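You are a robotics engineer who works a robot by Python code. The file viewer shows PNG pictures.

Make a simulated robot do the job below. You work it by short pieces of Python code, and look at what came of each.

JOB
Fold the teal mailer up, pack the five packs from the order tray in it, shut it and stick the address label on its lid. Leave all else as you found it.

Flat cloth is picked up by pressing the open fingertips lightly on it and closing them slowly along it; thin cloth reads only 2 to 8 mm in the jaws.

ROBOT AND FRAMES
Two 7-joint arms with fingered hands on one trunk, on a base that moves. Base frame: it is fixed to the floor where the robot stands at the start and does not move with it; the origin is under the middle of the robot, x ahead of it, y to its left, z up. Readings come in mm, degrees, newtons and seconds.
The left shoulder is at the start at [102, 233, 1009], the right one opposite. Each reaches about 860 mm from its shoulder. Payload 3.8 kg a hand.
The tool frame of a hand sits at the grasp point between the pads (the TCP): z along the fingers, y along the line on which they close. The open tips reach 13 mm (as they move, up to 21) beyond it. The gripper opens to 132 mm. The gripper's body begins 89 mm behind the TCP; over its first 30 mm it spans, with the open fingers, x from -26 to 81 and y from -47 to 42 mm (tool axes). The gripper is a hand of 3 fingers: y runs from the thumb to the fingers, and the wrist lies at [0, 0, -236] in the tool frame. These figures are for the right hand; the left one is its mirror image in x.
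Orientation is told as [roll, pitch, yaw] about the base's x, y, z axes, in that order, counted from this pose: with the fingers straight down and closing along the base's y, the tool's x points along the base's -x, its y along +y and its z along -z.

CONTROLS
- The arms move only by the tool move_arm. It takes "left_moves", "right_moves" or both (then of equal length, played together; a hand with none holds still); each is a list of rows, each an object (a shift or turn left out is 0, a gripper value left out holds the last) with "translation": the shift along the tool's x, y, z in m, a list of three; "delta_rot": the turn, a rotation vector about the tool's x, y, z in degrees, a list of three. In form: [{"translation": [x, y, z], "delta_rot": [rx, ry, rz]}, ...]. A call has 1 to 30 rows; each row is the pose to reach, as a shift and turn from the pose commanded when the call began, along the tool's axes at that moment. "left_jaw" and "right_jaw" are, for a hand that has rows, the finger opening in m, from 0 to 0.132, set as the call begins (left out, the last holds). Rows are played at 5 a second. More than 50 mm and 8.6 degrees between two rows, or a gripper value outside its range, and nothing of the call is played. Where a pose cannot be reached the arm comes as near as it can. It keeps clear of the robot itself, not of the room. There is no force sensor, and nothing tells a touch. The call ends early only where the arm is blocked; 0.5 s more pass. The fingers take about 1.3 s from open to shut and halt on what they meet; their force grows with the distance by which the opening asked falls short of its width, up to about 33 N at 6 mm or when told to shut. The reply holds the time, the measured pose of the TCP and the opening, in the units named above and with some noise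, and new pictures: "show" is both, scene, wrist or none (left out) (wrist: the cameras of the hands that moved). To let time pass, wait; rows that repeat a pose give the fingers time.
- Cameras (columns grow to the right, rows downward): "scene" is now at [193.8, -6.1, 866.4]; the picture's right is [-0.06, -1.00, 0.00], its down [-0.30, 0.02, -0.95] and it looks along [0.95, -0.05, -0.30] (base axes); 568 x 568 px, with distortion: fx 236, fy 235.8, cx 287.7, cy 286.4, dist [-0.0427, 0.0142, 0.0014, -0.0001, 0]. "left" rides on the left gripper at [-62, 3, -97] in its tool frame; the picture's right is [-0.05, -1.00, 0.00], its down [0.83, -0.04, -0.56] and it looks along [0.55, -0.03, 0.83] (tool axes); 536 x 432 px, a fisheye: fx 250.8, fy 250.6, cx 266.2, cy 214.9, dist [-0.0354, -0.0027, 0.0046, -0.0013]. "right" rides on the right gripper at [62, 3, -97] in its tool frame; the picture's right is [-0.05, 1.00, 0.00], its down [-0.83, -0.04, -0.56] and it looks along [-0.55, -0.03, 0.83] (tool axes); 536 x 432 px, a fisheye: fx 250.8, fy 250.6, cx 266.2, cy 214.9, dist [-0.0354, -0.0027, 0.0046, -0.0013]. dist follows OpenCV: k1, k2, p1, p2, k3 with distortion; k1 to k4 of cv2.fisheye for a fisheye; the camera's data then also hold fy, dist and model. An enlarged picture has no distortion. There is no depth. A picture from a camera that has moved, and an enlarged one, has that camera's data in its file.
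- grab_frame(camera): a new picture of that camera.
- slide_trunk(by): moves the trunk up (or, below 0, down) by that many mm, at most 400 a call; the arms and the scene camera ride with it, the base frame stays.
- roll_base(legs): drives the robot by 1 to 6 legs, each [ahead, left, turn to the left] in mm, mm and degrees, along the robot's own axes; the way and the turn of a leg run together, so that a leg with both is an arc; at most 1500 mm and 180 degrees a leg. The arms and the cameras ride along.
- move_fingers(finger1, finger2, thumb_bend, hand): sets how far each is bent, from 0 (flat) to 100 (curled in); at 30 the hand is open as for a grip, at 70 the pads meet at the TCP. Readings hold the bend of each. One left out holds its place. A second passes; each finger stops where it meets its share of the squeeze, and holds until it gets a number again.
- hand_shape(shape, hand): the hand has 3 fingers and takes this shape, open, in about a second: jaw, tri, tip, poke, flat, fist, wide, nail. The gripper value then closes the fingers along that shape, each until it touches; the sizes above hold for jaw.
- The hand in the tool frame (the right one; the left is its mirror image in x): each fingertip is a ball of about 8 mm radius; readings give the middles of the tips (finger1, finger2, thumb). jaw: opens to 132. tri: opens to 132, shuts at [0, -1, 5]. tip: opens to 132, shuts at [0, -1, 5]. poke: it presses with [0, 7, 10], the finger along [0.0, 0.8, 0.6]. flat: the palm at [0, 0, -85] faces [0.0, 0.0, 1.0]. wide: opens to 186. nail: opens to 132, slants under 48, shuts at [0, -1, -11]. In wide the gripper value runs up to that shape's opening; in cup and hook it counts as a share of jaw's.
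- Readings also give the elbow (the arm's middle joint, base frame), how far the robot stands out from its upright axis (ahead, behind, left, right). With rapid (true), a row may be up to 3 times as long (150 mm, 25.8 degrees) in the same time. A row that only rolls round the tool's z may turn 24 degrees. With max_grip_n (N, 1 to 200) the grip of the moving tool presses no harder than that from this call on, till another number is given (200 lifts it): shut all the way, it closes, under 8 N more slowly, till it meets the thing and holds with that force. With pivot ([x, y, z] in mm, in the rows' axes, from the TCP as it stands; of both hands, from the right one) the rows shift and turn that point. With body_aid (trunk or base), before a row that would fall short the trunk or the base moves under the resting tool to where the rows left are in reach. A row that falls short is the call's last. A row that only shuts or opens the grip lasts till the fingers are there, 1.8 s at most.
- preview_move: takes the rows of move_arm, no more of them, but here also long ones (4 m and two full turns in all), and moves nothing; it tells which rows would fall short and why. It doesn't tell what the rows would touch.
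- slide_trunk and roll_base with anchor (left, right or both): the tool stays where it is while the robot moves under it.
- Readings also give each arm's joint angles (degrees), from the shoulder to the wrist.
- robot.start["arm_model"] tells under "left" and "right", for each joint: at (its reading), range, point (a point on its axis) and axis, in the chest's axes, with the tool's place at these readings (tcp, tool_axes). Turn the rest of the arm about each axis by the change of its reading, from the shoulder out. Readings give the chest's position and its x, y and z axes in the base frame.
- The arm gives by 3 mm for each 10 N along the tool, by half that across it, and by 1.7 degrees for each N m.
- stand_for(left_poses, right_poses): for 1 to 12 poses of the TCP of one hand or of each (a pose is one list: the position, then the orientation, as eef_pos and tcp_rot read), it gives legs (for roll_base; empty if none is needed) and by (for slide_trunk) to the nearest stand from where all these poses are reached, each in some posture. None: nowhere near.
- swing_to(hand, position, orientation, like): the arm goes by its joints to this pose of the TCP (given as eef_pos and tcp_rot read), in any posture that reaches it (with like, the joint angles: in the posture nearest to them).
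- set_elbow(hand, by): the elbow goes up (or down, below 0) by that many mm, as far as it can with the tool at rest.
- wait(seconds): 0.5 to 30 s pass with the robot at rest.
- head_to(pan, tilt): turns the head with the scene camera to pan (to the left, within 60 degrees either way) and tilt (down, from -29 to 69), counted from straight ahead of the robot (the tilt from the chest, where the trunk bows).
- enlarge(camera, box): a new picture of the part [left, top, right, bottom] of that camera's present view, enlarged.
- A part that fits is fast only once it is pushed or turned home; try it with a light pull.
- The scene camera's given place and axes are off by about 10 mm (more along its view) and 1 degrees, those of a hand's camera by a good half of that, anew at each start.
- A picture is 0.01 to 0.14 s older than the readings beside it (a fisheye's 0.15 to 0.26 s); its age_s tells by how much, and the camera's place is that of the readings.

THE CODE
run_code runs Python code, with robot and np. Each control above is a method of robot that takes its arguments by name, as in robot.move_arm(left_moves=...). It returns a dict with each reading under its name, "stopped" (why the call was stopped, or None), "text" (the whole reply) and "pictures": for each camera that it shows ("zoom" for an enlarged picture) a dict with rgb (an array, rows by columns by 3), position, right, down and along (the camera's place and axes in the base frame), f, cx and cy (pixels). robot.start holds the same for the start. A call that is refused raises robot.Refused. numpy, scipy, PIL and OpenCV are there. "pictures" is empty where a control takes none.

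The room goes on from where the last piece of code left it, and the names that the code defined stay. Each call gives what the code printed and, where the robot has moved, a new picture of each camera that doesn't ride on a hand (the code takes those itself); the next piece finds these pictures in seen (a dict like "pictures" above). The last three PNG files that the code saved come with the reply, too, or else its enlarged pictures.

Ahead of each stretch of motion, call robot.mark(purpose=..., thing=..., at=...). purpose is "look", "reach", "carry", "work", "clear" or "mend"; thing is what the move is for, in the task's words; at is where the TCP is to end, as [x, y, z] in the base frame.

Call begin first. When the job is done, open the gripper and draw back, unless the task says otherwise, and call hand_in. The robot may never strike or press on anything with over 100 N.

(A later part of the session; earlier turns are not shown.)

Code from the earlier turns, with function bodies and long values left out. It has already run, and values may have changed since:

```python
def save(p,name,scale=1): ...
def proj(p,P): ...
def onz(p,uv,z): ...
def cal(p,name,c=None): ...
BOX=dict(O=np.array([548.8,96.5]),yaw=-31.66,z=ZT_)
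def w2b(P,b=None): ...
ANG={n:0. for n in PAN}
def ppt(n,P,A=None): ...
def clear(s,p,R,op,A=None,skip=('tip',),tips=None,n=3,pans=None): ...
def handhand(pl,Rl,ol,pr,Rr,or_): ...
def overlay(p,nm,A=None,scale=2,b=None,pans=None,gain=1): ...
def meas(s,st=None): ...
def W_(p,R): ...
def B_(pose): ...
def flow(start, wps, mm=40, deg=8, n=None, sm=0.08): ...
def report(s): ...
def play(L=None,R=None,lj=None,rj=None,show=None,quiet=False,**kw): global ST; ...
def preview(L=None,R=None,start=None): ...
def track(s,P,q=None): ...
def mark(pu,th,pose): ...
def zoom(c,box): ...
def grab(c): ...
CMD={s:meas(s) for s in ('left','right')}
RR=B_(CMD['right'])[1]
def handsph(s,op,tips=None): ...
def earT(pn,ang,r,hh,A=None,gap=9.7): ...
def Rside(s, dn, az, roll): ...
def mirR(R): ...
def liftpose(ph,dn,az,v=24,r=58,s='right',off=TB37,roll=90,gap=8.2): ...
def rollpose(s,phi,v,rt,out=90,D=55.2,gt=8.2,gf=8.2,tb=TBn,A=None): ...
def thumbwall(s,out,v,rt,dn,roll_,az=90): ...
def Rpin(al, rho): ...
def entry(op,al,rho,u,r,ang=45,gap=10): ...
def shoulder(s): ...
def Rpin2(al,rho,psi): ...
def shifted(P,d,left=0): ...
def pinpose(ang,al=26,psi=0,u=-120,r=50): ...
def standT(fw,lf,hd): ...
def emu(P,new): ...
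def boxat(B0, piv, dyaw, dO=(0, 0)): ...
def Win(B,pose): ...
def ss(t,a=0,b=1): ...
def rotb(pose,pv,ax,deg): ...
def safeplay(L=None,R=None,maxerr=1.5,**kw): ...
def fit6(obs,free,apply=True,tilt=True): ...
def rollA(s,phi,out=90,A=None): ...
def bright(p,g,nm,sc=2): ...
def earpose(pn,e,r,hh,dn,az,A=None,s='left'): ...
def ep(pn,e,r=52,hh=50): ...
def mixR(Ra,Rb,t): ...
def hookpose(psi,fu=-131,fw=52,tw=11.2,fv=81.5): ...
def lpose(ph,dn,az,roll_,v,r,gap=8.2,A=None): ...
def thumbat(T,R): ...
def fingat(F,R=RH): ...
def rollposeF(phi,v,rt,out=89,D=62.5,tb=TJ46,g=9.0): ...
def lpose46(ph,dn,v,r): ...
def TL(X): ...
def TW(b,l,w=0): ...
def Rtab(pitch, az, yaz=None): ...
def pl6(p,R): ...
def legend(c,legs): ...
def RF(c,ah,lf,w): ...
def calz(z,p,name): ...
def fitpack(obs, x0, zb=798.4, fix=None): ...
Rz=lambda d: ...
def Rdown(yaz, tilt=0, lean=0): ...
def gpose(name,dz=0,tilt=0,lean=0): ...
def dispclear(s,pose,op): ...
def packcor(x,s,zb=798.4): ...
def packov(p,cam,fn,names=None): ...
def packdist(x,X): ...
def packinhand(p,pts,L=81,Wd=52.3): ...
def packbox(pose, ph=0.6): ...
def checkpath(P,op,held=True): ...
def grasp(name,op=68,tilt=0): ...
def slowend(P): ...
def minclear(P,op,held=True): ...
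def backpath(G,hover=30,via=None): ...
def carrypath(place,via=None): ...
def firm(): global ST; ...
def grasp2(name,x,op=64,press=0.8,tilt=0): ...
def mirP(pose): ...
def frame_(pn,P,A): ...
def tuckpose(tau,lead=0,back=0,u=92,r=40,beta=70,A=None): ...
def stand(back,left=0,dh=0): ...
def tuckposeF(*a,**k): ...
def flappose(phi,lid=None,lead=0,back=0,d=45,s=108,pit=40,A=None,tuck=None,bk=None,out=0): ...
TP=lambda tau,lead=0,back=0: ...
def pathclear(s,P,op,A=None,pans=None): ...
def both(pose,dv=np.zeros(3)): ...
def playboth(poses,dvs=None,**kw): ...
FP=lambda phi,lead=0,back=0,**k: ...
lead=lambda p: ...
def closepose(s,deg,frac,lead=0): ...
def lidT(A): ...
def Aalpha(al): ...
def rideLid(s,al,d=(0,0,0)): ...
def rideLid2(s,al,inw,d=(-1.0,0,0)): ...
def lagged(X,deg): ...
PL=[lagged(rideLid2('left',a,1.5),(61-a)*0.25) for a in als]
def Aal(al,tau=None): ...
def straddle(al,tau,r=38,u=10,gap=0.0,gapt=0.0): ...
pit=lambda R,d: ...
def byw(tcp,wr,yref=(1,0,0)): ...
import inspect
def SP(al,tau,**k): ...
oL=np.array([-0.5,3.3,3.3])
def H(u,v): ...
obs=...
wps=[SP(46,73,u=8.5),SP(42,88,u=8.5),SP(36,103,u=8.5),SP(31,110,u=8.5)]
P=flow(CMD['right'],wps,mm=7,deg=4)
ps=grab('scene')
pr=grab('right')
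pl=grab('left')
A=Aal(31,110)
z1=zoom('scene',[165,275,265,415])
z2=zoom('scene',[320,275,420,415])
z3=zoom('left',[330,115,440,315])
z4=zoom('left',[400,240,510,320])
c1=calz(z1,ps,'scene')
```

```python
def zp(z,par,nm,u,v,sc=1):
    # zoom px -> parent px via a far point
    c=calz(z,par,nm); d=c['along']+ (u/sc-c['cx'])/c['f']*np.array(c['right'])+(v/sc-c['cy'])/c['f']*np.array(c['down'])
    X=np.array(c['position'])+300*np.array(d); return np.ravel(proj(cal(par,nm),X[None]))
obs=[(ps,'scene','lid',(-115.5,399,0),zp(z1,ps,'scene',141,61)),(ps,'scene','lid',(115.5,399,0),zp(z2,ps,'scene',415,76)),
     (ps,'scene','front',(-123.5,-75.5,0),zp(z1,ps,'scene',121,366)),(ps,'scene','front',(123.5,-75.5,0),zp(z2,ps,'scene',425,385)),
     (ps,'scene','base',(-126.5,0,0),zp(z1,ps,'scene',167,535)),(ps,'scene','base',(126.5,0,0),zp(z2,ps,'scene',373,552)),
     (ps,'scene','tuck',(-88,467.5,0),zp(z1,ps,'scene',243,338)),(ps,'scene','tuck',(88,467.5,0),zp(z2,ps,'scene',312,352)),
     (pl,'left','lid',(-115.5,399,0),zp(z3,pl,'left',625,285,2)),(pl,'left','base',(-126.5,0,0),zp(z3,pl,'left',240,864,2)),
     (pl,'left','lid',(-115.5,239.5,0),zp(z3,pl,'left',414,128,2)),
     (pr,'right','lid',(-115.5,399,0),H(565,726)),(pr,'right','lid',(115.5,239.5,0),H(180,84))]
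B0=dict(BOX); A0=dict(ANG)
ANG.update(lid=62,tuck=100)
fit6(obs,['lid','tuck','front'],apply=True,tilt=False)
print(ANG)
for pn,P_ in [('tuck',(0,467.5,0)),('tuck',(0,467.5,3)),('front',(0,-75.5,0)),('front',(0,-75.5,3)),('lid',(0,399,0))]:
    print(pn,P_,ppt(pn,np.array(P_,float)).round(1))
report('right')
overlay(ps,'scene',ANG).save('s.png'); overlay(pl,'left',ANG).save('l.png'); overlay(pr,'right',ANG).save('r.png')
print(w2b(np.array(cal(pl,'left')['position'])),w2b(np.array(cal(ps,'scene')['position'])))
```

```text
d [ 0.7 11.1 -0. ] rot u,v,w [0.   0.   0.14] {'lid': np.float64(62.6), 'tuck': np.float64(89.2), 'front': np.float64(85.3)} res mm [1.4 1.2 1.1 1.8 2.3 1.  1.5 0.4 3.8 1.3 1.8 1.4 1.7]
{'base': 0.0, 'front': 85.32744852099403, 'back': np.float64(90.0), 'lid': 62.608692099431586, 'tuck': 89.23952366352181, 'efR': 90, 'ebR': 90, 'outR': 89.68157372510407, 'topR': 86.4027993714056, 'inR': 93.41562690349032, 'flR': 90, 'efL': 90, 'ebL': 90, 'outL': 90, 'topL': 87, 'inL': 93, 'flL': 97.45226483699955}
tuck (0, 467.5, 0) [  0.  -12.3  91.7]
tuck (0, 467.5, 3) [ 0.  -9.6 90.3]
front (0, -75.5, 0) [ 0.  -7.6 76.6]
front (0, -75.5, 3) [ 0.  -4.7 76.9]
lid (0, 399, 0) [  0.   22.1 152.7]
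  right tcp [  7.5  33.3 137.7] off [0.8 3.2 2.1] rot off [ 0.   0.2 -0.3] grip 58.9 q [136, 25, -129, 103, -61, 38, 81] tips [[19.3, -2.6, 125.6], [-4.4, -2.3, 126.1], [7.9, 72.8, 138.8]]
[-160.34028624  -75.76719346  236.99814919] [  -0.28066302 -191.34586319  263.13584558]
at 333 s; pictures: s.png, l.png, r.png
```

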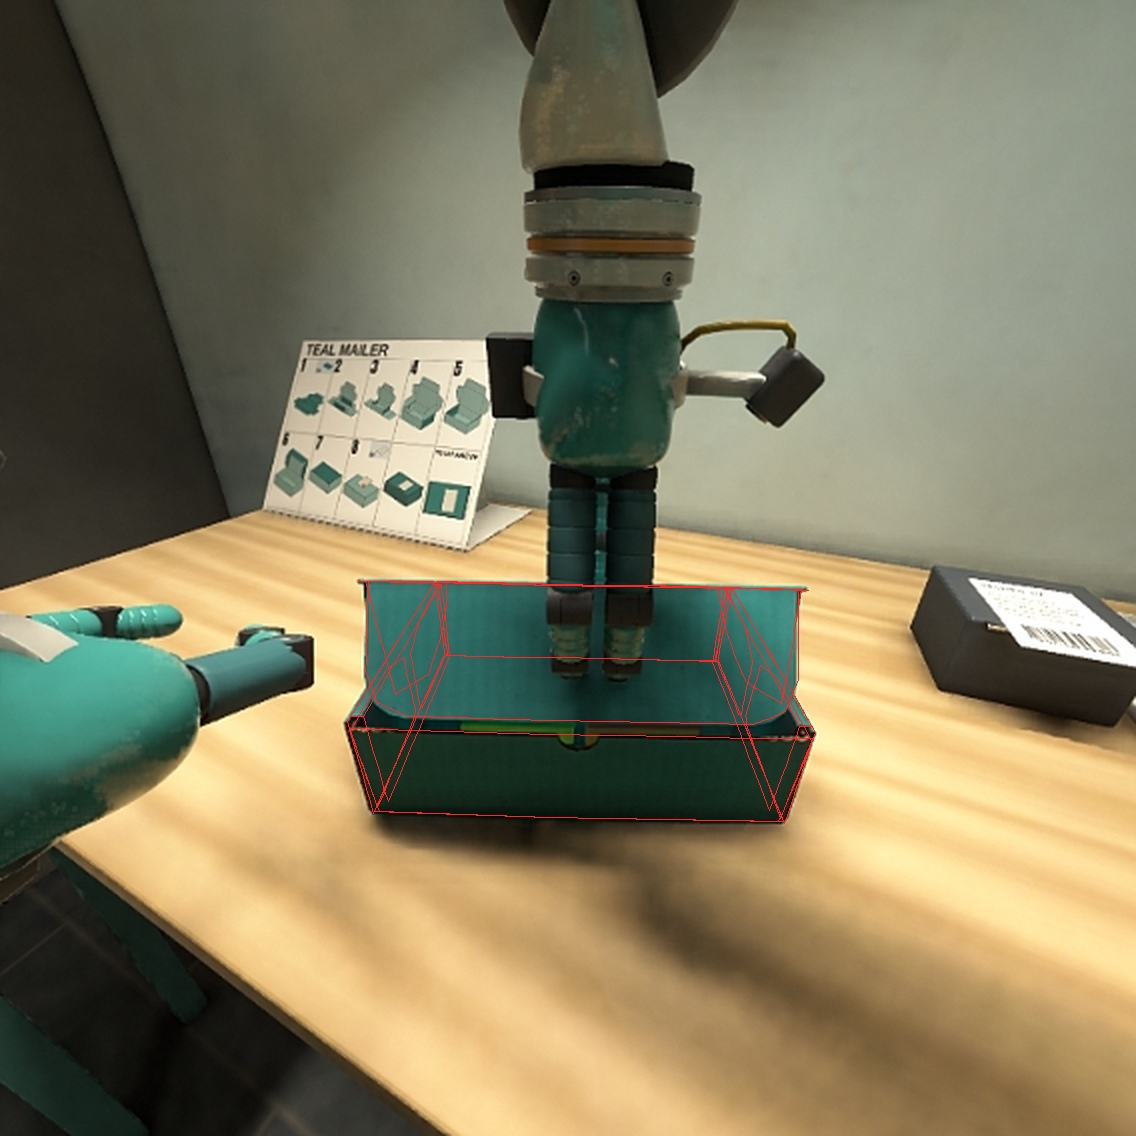

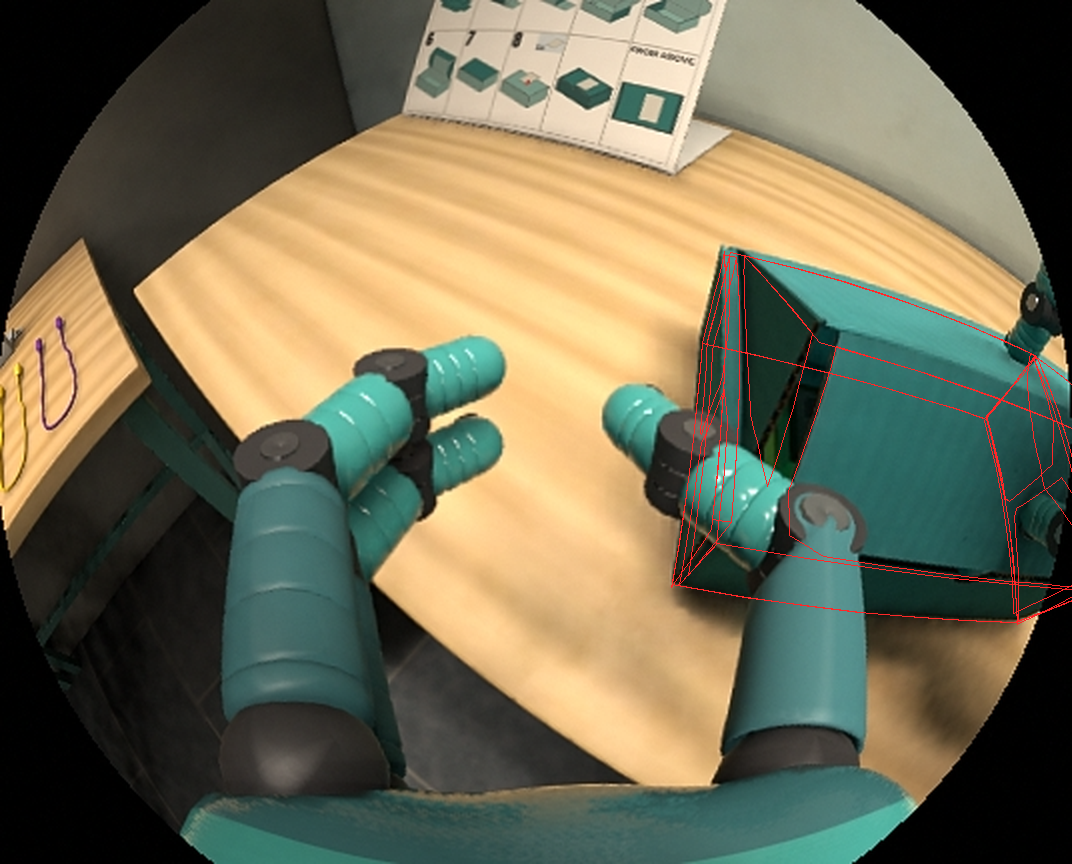

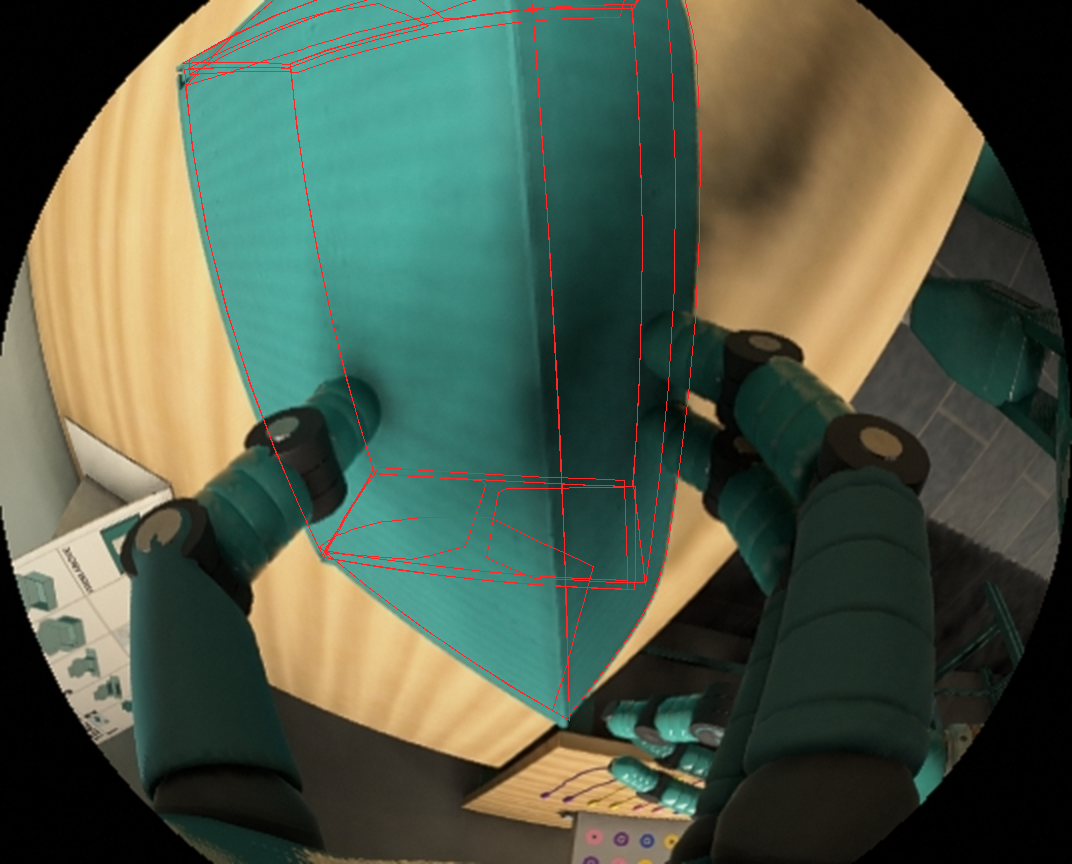

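```python
cs=cal(ps,'scene')
for uv in [(262,510),(468,549),(532,510)]:
    print(w2b(onz(cs,*H(*uv),796.4)).round(0) if True else None)
print(B_(meas('left')))
A=dict(ANG)
def mk(t,w,y=(1,0,0)): return mirP(byw(t,w,y))
wl=[mk((200,42,160),(145,-150,285)),mk((190,115,150),(185,-15,345)),mk((150,182,105),(200,115,326)),mk((68,194,56),(172,178,267),(1,-0.0,0))]
PL=flow(CMD['left'],[W_(p-oL,R) for p,R in wl],mm=35,deg=7); print(len(PL))
pR,RR=B_(meas('right'))
for p in PL:
    pb,Rb=B_(p); print((pb+oL).round(0),Rb[:,2].round(2),clear('left',pb+oL,Rb,24,A,skip=(),n=2),handhand(pb+oL,Rb,24,pR,RR,58))
preview(L=PL)
print(track('left',PL))
```

```text
Traceback (most recent call last):
  File "code247", line 3, in <module>
    print(w2b(onz(cs,*H(*uv),796.4)).round(0) if True else None)
              ~~~^^^^^^^^^^^^^^^^^^
TypeError: onz() takes 3 positional arguments but 4 were given
at 333 s; pictures: none, as the robot has not moved
```

```python
cs=cal(ps,'scene')
for uv in [(262,510),(468,549),(532,510)]:
    print(w2b(onz(cs,H(*uv),796.4)).round(0))
print(B_(meas('left')))
A=dict(ANG)
def mk(t,w,y=(1,0,0)): return mirP(byw(t,w,y))
wl=[mk((200,42,160),(145,-150,285)),mk((190,115,150),(185,-15,345)),mk((150,182,105),(200,115,326)),mk((68,194,56),(172,178,267),(1,-0.0,0))]
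PL=flow(CMD['left'],[W_(p-oL,R) for p,R in wl],mm=35,deg=7); print(len(PL))
pR,RR=B_(meas('right'))
for p in PL:
    pb,Rb=B_(p); print((pb+oL).round(0),Rb[:,2].round(2),clear('left',pb+oL,Rb,24,A,skip=(),n=2),handhand(pb+oL,Rb,24,pR,RR,58))
preview(L=PL)
print(track('left',PL))
```

```text
[[-559.  570.    0.]]
[[-161.  414.    0.]]
[[-89. 588.   0.]]
(array([-179.24190818,  -10.53351248,  136.8       ]), array([[ 0.0025769 , -0.9652516 , -0.26130959],
       [-0.39072263, -0.24151021,  0.88826158],
       [-0.92050485,  0.09981061, -0.37776799]]))
12
[-191.   19.  150.] [-0.25  0.85 -0.46] [(29.3, 'lid', 'thm'), (32.5, 'flL', 'thm')] (113.0, 'palm', 'f2p')
[-198.   46.  157.] [-0.21  0.8  -0.56] [(29.9, 'lid', 'thm'), (32.7, 'flL', 'thm')] (112.0, 'palm', 'palm')
[-197.   65.  157.] [-0.17  0.75 -0.64] [(36.1, 'lid', 'thm'), (36.4, 'flL', 'thm')] (111.7, 'palm', 'palm')
[-194.   83.  154.] [-0.11  0.69 -0.72] [(43.3, 'lid', 'thm'), (43.8, 'flL', 'thm')] (108.1, 'wrist', 'wrist')
[-192.  102.  152.] [-0.06  0.61 -0.79] [(50.4, 'lid', 'thm'), (50.7, 'flL', 'thm')] (104.4, 'wrist', 'wrist')
[-186.  120.  145.] [-0.    0.54 -0.84] [(51.6, 'lid', 'thd'), (51.7, 'flL', 'thd')] (107.2, 'wrist', 'wrist')
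[-175.  140.  133.] [ 0.07  0.46 -0.89] [(43.5, 'lid', 'thtip'), (43.6, 'flL', 'thtip')] (116.2, 'wrist', 'wrist')
[-163.  161.  119.] [ 0.14  0.38 -0.92] [(32.8, 'topL', 'thtip'), (33.4, 'lid', 'thtip')] (128.6, 'palm', 'palm')
[-147.  177.  105.] [ 0.21  0.29 -0.93] [(20.7, 'back', 'thtip'), (21.5, 'outL', 'thtip')] (131.9, 'thm', 'thm')
[-123.  186.   89.] [ 0.29  0.21 -0.93] [(9.5, 'outL', 'f2tip'), (12.7, 'ebL', 'f2tip')] (125.8, 'thm', 'thd')
[-96. 190.  72.] [ 0.37  0.14 -0.92] [(4.5, 'outL', 'f2d'), (5.5, 'back', 'f2d')] (118.4, 'thm', 'thd')
[-68. 194.  56.] [ 0.44  0.07 -0.89] [(5.5, 'back', 'f2p'), (5.8, 'outL', 'f2p')] (114.2, 'palm', 'thm')
every row is in reach
left fingertips at the last pose, as now bent (base frame): [[803.0, 50.0, 839.0], [779.0, 49.0, 837.0], [791.0, 13.0, 857.0]]
(array([ 84.,  39., -82.,  62., -69.,  56., -61.]), np.float64(0.0), np.float64(1.2))
at 333 s; pictures: scene
```

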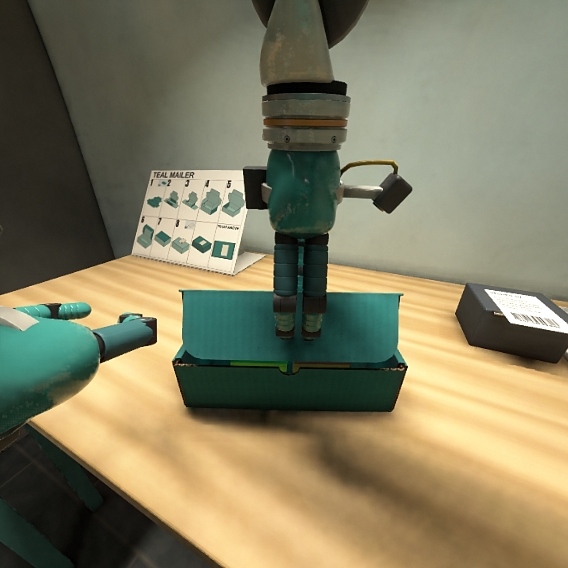

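```python
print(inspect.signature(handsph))
hs=handsph('left',0); print(type(hs),len(hs)); print(hs if len(str(hs))<3000 else str(hs)[:3000])
```

```text
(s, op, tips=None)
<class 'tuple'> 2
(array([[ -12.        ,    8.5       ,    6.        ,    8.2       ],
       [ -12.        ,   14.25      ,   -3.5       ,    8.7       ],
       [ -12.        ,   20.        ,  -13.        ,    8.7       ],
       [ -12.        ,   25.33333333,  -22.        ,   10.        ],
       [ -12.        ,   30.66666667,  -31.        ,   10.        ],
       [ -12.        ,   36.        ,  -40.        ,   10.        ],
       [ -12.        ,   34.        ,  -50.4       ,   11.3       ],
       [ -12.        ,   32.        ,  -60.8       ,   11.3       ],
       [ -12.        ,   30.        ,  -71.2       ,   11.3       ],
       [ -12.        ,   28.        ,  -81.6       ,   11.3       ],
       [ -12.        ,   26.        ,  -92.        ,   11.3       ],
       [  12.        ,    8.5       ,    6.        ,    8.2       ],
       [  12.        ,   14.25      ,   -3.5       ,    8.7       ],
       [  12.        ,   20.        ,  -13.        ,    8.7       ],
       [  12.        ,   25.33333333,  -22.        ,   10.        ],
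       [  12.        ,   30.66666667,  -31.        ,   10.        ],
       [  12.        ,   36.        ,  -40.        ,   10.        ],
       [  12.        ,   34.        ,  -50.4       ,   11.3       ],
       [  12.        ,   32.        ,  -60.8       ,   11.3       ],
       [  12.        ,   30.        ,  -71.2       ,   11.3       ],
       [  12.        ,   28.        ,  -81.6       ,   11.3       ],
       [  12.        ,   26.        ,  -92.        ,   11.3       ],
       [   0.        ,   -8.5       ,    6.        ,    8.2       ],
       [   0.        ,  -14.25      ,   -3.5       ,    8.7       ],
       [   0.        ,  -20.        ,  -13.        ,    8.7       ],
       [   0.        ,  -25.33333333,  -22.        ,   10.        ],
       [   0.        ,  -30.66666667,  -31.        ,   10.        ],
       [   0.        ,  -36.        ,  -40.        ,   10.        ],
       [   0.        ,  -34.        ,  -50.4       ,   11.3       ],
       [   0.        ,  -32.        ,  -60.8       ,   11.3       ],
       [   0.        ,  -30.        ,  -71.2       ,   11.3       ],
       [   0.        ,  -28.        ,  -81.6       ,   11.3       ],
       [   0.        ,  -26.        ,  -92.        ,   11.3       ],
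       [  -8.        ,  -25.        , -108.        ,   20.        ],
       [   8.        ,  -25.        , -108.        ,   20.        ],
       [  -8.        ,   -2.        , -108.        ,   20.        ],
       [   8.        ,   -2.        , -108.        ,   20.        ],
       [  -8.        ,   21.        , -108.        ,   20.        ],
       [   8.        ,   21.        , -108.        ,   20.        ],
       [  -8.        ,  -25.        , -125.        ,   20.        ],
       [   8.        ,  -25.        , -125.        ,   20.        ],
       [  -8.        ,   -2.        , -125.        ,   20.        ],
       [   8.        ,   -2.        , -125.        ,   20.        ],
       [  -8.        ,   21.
at 333 s; pictures: none, as the robot has not moved
```

```python
def nearest(pb,Rb,op,k=3):
    S,N=handsph('left',op); X=pb+S[:,:3]@Rb.T
    # distance to box block u±126.5, v≤166, w≤79
    d=np.linalg.norm(np.maximum(np.c_[abs(X[:,0])-126.5,X[:,1]-165.5,X[:,2]-79],0),axis=1)-S[:,3]
    i=np.argsort(d)[:k]; return [(round(float(d[j]),1),N[j],X[j].round(0).tolist()) for j in i]
for t,w,y in [((55,187,58),(150,175,273),(1,0.45,0)),((55,187,58),(150,175,273),(1,0.25,0)),((50,188,62),(140,178,280),(1,0.35,0))]:
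    p,R=mk(t,w,y); print(R[:,1].round(2),nearest(p,R,0))
```

```text
[-0.82  0.46 -0.34] [(1.7, 'thm', [-43.0, 174.0, 87.0]), (3.0, 'thd', [-44.0, 177.0, 77.0]), (6.1, 'thd', [-45.0, 180.0, 66.0])]
[-0.88  0.28 -0.37] [(4.5, 'f2tip', [-63.0, 178.0, 47.0]), (5.2, 'f2d', [-72.0, 179.0, 54.0]), (5.8, 'thm', [-42.0, 179.0, 88.0])]
[-0.87  0.37 -0.34] [(6.0, 'thd', [-38.0, 180.0, 81.0]), (6.5, 'f2tip', [-59.0, 180.0, 51.0]), (7.1, 'thm', [-36.0, 178.0, 91.0])]
at 333 s; pictures: none, as the robot has not moved
```

```python
oL=np.array([0.,3.,1.5])
wl=[mk((200,42,160),(145,-150,285)),mk((190,118,150),(185,-12,345),(1,0.1,0)),mk((150,188,108),(195,118,329),(1,0.25,0)),mk((85,196,70),(160,172,292),(1,0.35,0)),mk((55,185.5,58),(148,174,274),(1,0.36,0))]
PL=flow(CMD['left'],[W_(p-oL,R) for p,R in wl],mm=30,deg=7); print(len(PL))
for p in PL:
    pb,Rb=B_(p); print((pb+oL).round(0),clear('left',pb+oL,Rb,0,A,skip=(),n=1),nearest(pb+oL,Rb,0,1),handhand(pb+oL,Rb,24,pR,RR,58))
preview(L=PL)
```

```text
13
[-190.   15.  147.] [(35.2, 'lid', 'thm')] [(72.4, 'thm', [-160.0, 1.0, 154.0])] (112.3, 'palm', 'f2p')
[-197.   40.  156.] [(33.3, 'lid', 'thm')] [(85.0, 'thm', [-167.0, 27.0, 165.0])] (112.6, 'palm', 'palm')
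[-197.   62.  157.] [(38.8, 'lid', 'thm')] [(88.1, 'thd', [-183.0, 61.0, 158.0])] (111.7, 'palm', 'palm')
[-195.   80.  155.] [(44.5, 'lid', 'thm')] [(85.1, 'thtip', [-187.0, 85.0, 150.0])] (110.8, 'wrist', 'wrist')
[-193.   99.  153.] [(51.3, 'lid', 'thm')] [(81.3, 'thtip', [-184.0, 103.0, 147.0])] (105.0, 'wrist', 'wrist')
[-188.  118.  147.] [(55.9, 'lid', 'thm')] [(73.8, 'thtip', [-179.0, 121.0, 142.0])] (105.9, 'wrist', 'wrist')
[-178.  139.  137.] [(53.4, 'lid', 'thm')] [(59.9, 'thtip', [-169.0, 141.0, 132.0])] (113.0, 'wrist', 'wrist')
[-166.  161.  124.] [(42.5, 'topL', 'thtip')] [(42.2, 'thtip', [-157.0, 161.0, 119.0])] (126.4, 'wrist', 'wrist')
[-151.  180.  111.] [(27.2, 'outL', 'thtip')] [(25.8, 'thtip', [-142.0, 180.0, 106.0])] (130.4, 'thm', 'thm')
[-129.  190.   96.] [(15.2, 'outL', 'f2tip')] [(14.5, 'f2tip', [-139.0, 183.0, 86.0])] (124.3, 'thm', 'thd')
[-105.  193.   82.] [(13.5, 'back', 'f2d')] [(12.4, 'f2d', [-123.0, 187.0, 79.0])] (114.2, 'thm', 'thd')
[-80. 192.  69.] [(12.2, 'back', 'f2tip')] [(10.9, 'thd', [-67.0, 184.0, 87.0])] (103.8, 'thm', 'thd')
[-55. 185.  58.] [(3.5, 'lid', 'thm')] [(2.3, 'thm', [-42.0, 175.0, 87.0])] (91.4, 'thm', 'thtip')
every row is in reach
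left fingertips at the last pose, as now bent (base frame): [[802.0, 33.0, 846.0], [779.0, 40.0, 841.0], [776.0, 1.0, 859.0]]
at 333 s; pictures: scene
```

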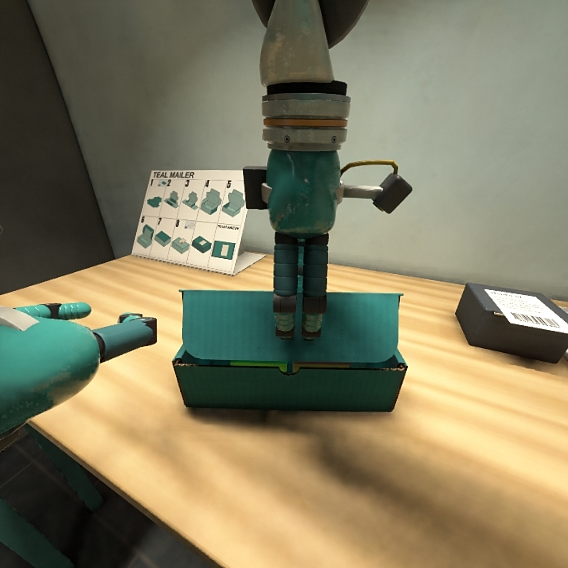

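```python
mark('reach','back wall of the teal mailer',PL[-1])
play(L=PL,lj=0)
report('right')
ps=grab('scene'); pr=grab('right'); pl=grab('left')
overlay(ps,'scene',ANG).save('s.png'); overlay(pl,'left',ANG).save('l.png'); overlay(pr,'right',ANG).save('r.png')
```

```text
left tcp [-55.7 188.8  58.9] off [-0.7  6.3  2.4] rot off [0.3 0.1 0.1] grip 0.0 q [97, 36, -104, 62, -50, 49, -85] tips [[-52.2, 200.7, 58.2], [-58.7, 178.9, 52.8], [-53.0, 188.5, 58.5]]
  right tcp [  7.5  33.6 137.2] off [0.8 3.5 1.6] rot off [-0.3  0.1 -0.2] grip 58.9 q [136, 25, -129, 103, -60, 37, 80] tips [[19.1, -3.2, 124.7], [-4.3, -3.2, 125.0], [8.0, 71.7, 138.8]]
at 336 s; pictures: scene, s.png, l.png, r.png
```

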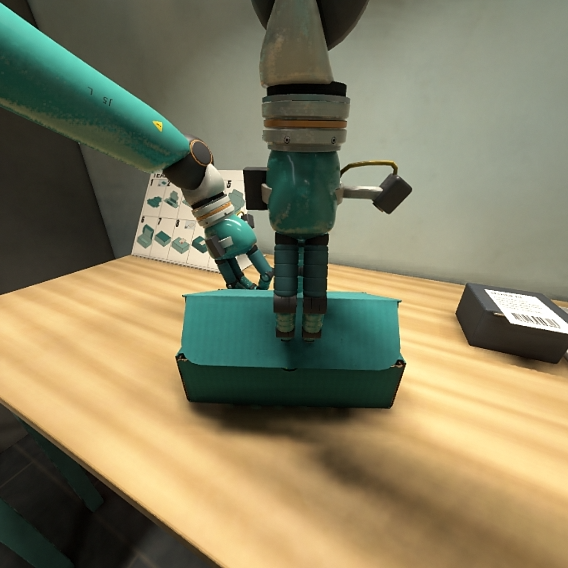

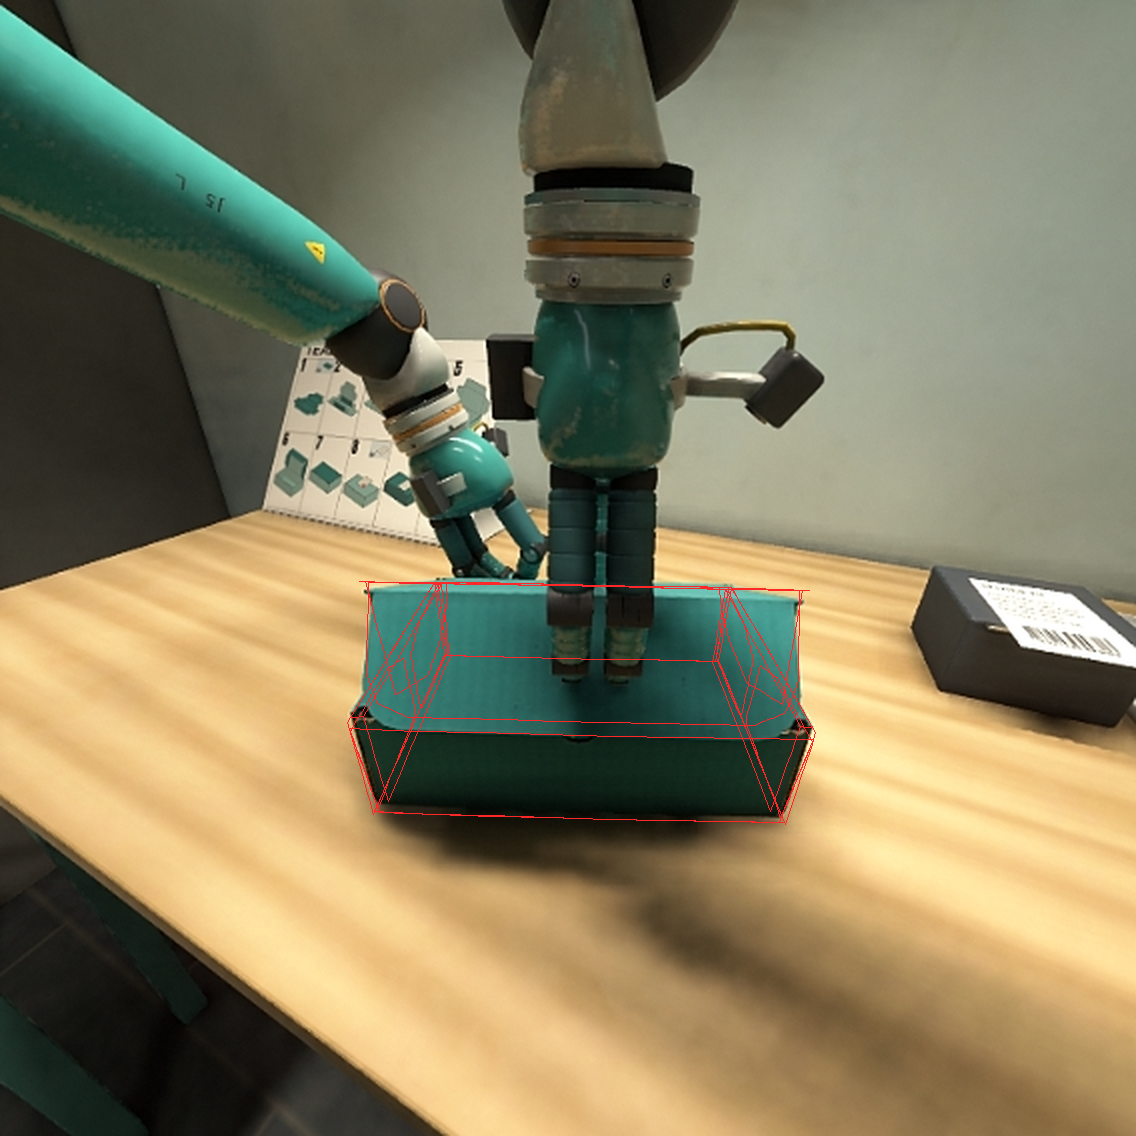

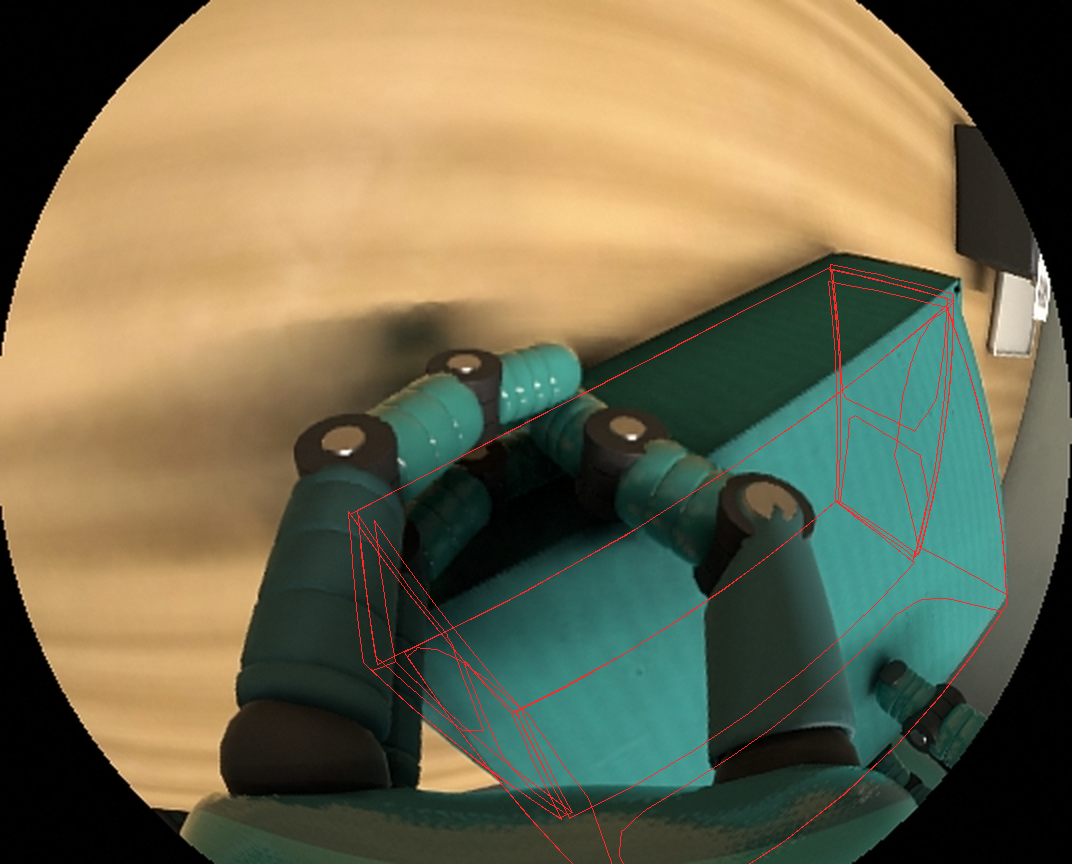

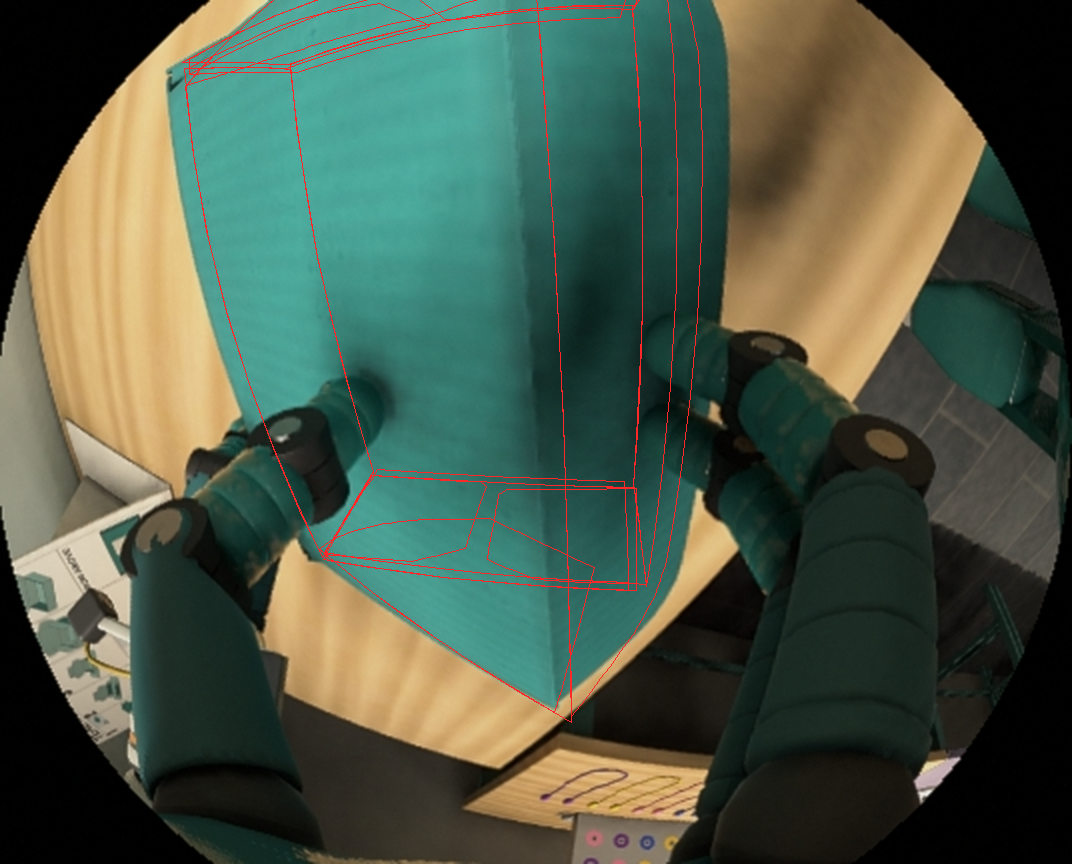

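```python
z1=zoom('scene',[165,275,265,415]); z2=zoom('scene',[320,275,420,415]); z3=zoom('left',[180,150,380,300])
bright(z1,1.8,'a.png',1); bright(z2,1.8,'b.png',1); bright(z3,2.5,'c.png',2)
```

```text
at 336 s; pictures: a.png, b.png, c.png
```

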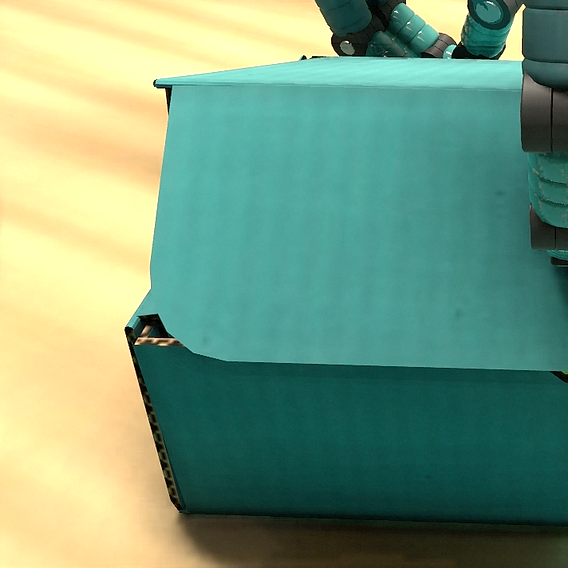

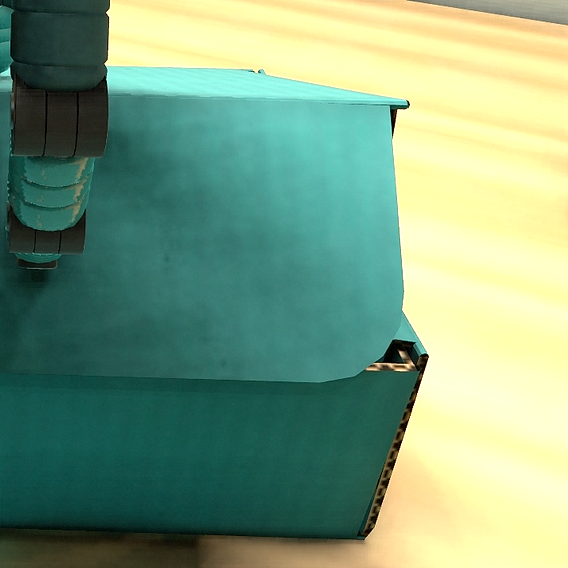

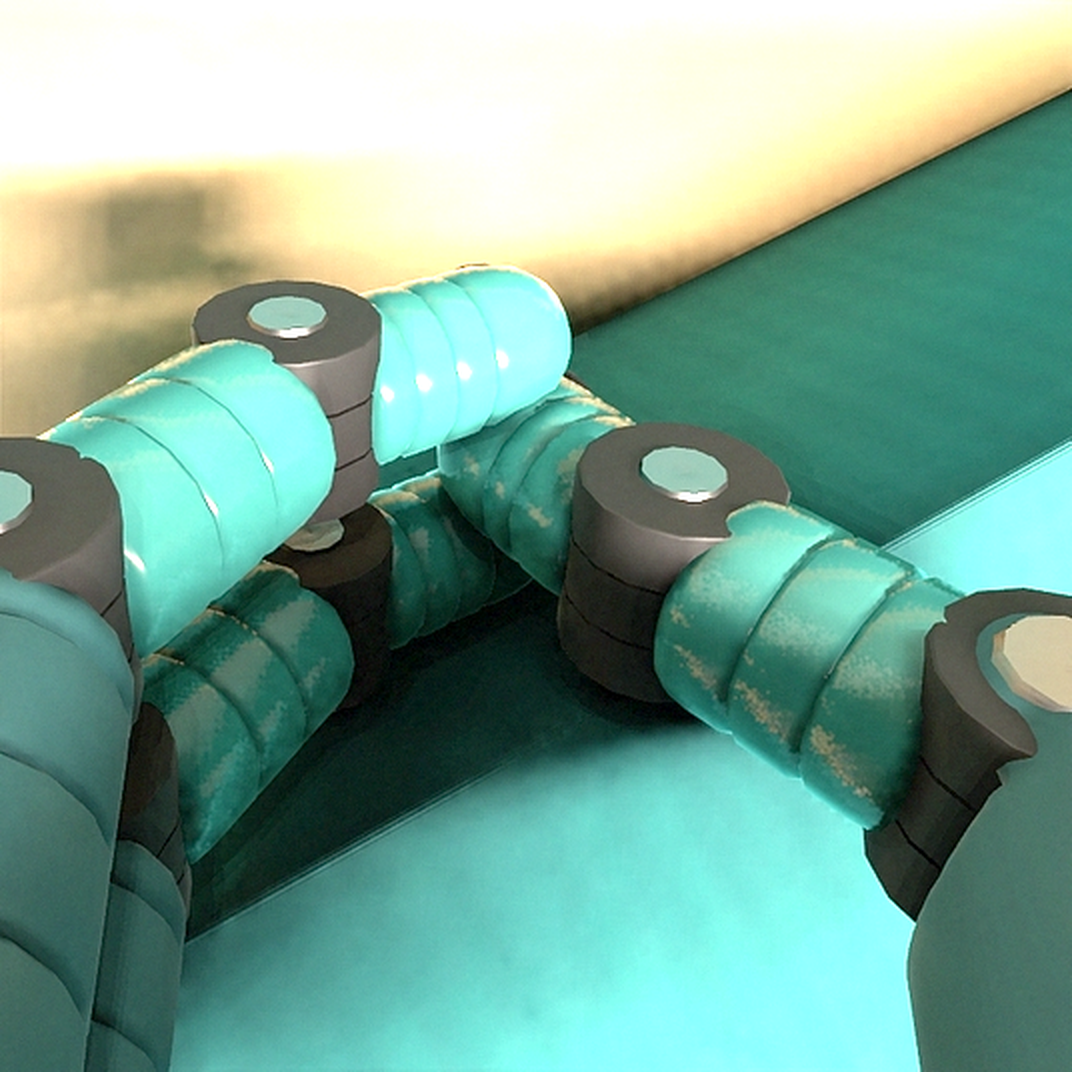

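```python
obs=[(ps,'scene','lid',(-115.5,399,0),zp(z1,ps,'scene',155,81)),(ps,'scene','lid',(115.5,399,0),zp(z2,ps,'scene',408,102)),
     (ps,'scene','front',(-123.5,-75.5,0),zp(z1,ps,'scene',135,345)),(ps,'scene','front',(123.5,-75.5,0),zp(z2,ps,'scene',418,371)),
     (ps,'scene','base',(-126.5,0,0),zp(z1,ps,'scene',179,513)),(ps,'scene','base',(126.5,0,0),zp(z2,ps,'scene',365,539)),
     (ps,'scene','tuck',(-88,467.5,0),zp(z1,ps,'scene',228,361)),(ps,'scene','tuck',(88,467.5,0),zp(z2,ps,'scene',318,382)),
     (ps,'scene','lid',(115.5,239.5,0),zp(z2,ps,'scene',252,70)),(ps,'scene','lid',(-115.5,239.5,0),zp(z1,ps,'scene',314,57)),
     (pl,'left','base',(126.5,165,0),H(834,252)),
     (pr,'right','lid',(-115.5,399,0),H(555,710)),(pr,'right','lid',(115.5,239.5,0),H(169,88))]
fit6(obs,['lid','tuck'],apply=True,tilt=False)
for pn,P_ in [('tuck',(0,467.5,0)),('tuck',(0,467.5,3)),('front',(0,-75.5,0)),('front',(0,-75.5,3)),('lid',(0,399,0))]:
    print(pn,P_,ppt(pn,np.array(P_,float)).round(1))
report('right'); report('left')
print(nearest(*B_(meas('left')),0))
pR,RR=B_(meas('right')); print(clear('right',pR,RR,58.9,ANG,skip=(),n=4))
```

```text
d [ 0.6  6.1 -0. ] rot u,v,w [ 0.   -0.   -0.59] {'lid': np.float64(65.8), 'tuck': np.float64(76.5)} res mm [0.8 0.9 1.4 1.4 1.2 0.4 0.4 0.2 6.7 6.7 3.5 3.4 2.2]
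tuck (0, 467.5, 0) [  0.  -25.5  90.1]
tuck (0, 467.5, 3) [  0.  -23.2  88.3]
front (0, -75.5, 0) [ 0.  -7.6 76.6]
front (0, -75.5, 3) [ 0.  -4.7 76.9]
lid (0, 399, 0) [  0.   18.1 144.8]
  right tcp [  7.5  27.6 137.2] off [0.8 3.5 1.6] rot off [-0.3  0.1 -0.2] grip 58.9 q [136, 25, -129, 103, -60, 37, 80] tips [[19.5, -9.1, 124.7], [-3.9, -9.3, 125.0], [7.6, 65.7, 138.8]]
  left tcp [-57.3 182.2  58.9] off [-0.8  6.3  2.4] rot off [0.3 0.1 0.1] grip 0.0 q [97, 36, -104, 62, -50, 49, -85] tips [[-54.0, 194.1, 58.2], [-60.2, 172.2, 52.8], [-54.6, 181.9, 58.5]]
[(-0.2, 'thd', [-45.0, 174.0, 78.0]), (0.7, 'thm', [-44.0, 171.0, 88.0]), (0.9, 'f2tip', [-66.0, 175.0, 48.0])]
[(-0.1, 'tuck', 'f1tip'), (4.2, 'lid', 'thtip'), (40.5, 'front', 'f1tip'), (91.2, 'flR', 'f1tip')]
at 336 s; pictures: none, as the robot has not moved
```

```python
fit6(obs,['lid','tuck','back'],apply=False,tilt=False)
fit6(obs,['lid','tuck','back'],apply=False,tilt=True)
fit6(obs,['lid','tuck'],apply=False,tilt=True)
overlay(ps,'scene',ANG).save('s.png'); overlay(pl,'left',ANG).save('l.png'); overlay(pr,'right',ANG).save('r.png')
```

```text
d [-0.  0. -0.] rot u,v,w [ 0. -0.  0.] {'lid': np.float64(65.5), 'tuck': np.float64(76.8), 'back': np.float64(90.2)} res mm [0.8 1.  1.4 1.4 1.2 0.5 0.3 0.2 6.6 6.6 3.5 3.5 2.3]
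d [ 0.6  0.6 -0.8] rot u,v,w [ 0.02 -0.44 -0.32] {'lid': np.float64(65.2), 'tuck': np.float64(76.3), 'back': np.float64(90.4)} res mm [0.6 1.  0.8 1.  2.  0.3 0.4 0.3 6.  7.3 2.7 3.1 2.5]
d [ 0.6  0.5 -0.8] rot u,v,w [ 0.   -0.43 -0.32] {'lid': np.float64(65.7), 'tuck': np.float64(75.9)} res mm [0.4 0.9 0.9 1.1 1.9 0.2 0.5 0.3 6.2 7.5 2.7 3.1 2.2]
at 336 s; pictures: s.png, l.png, r.png
```

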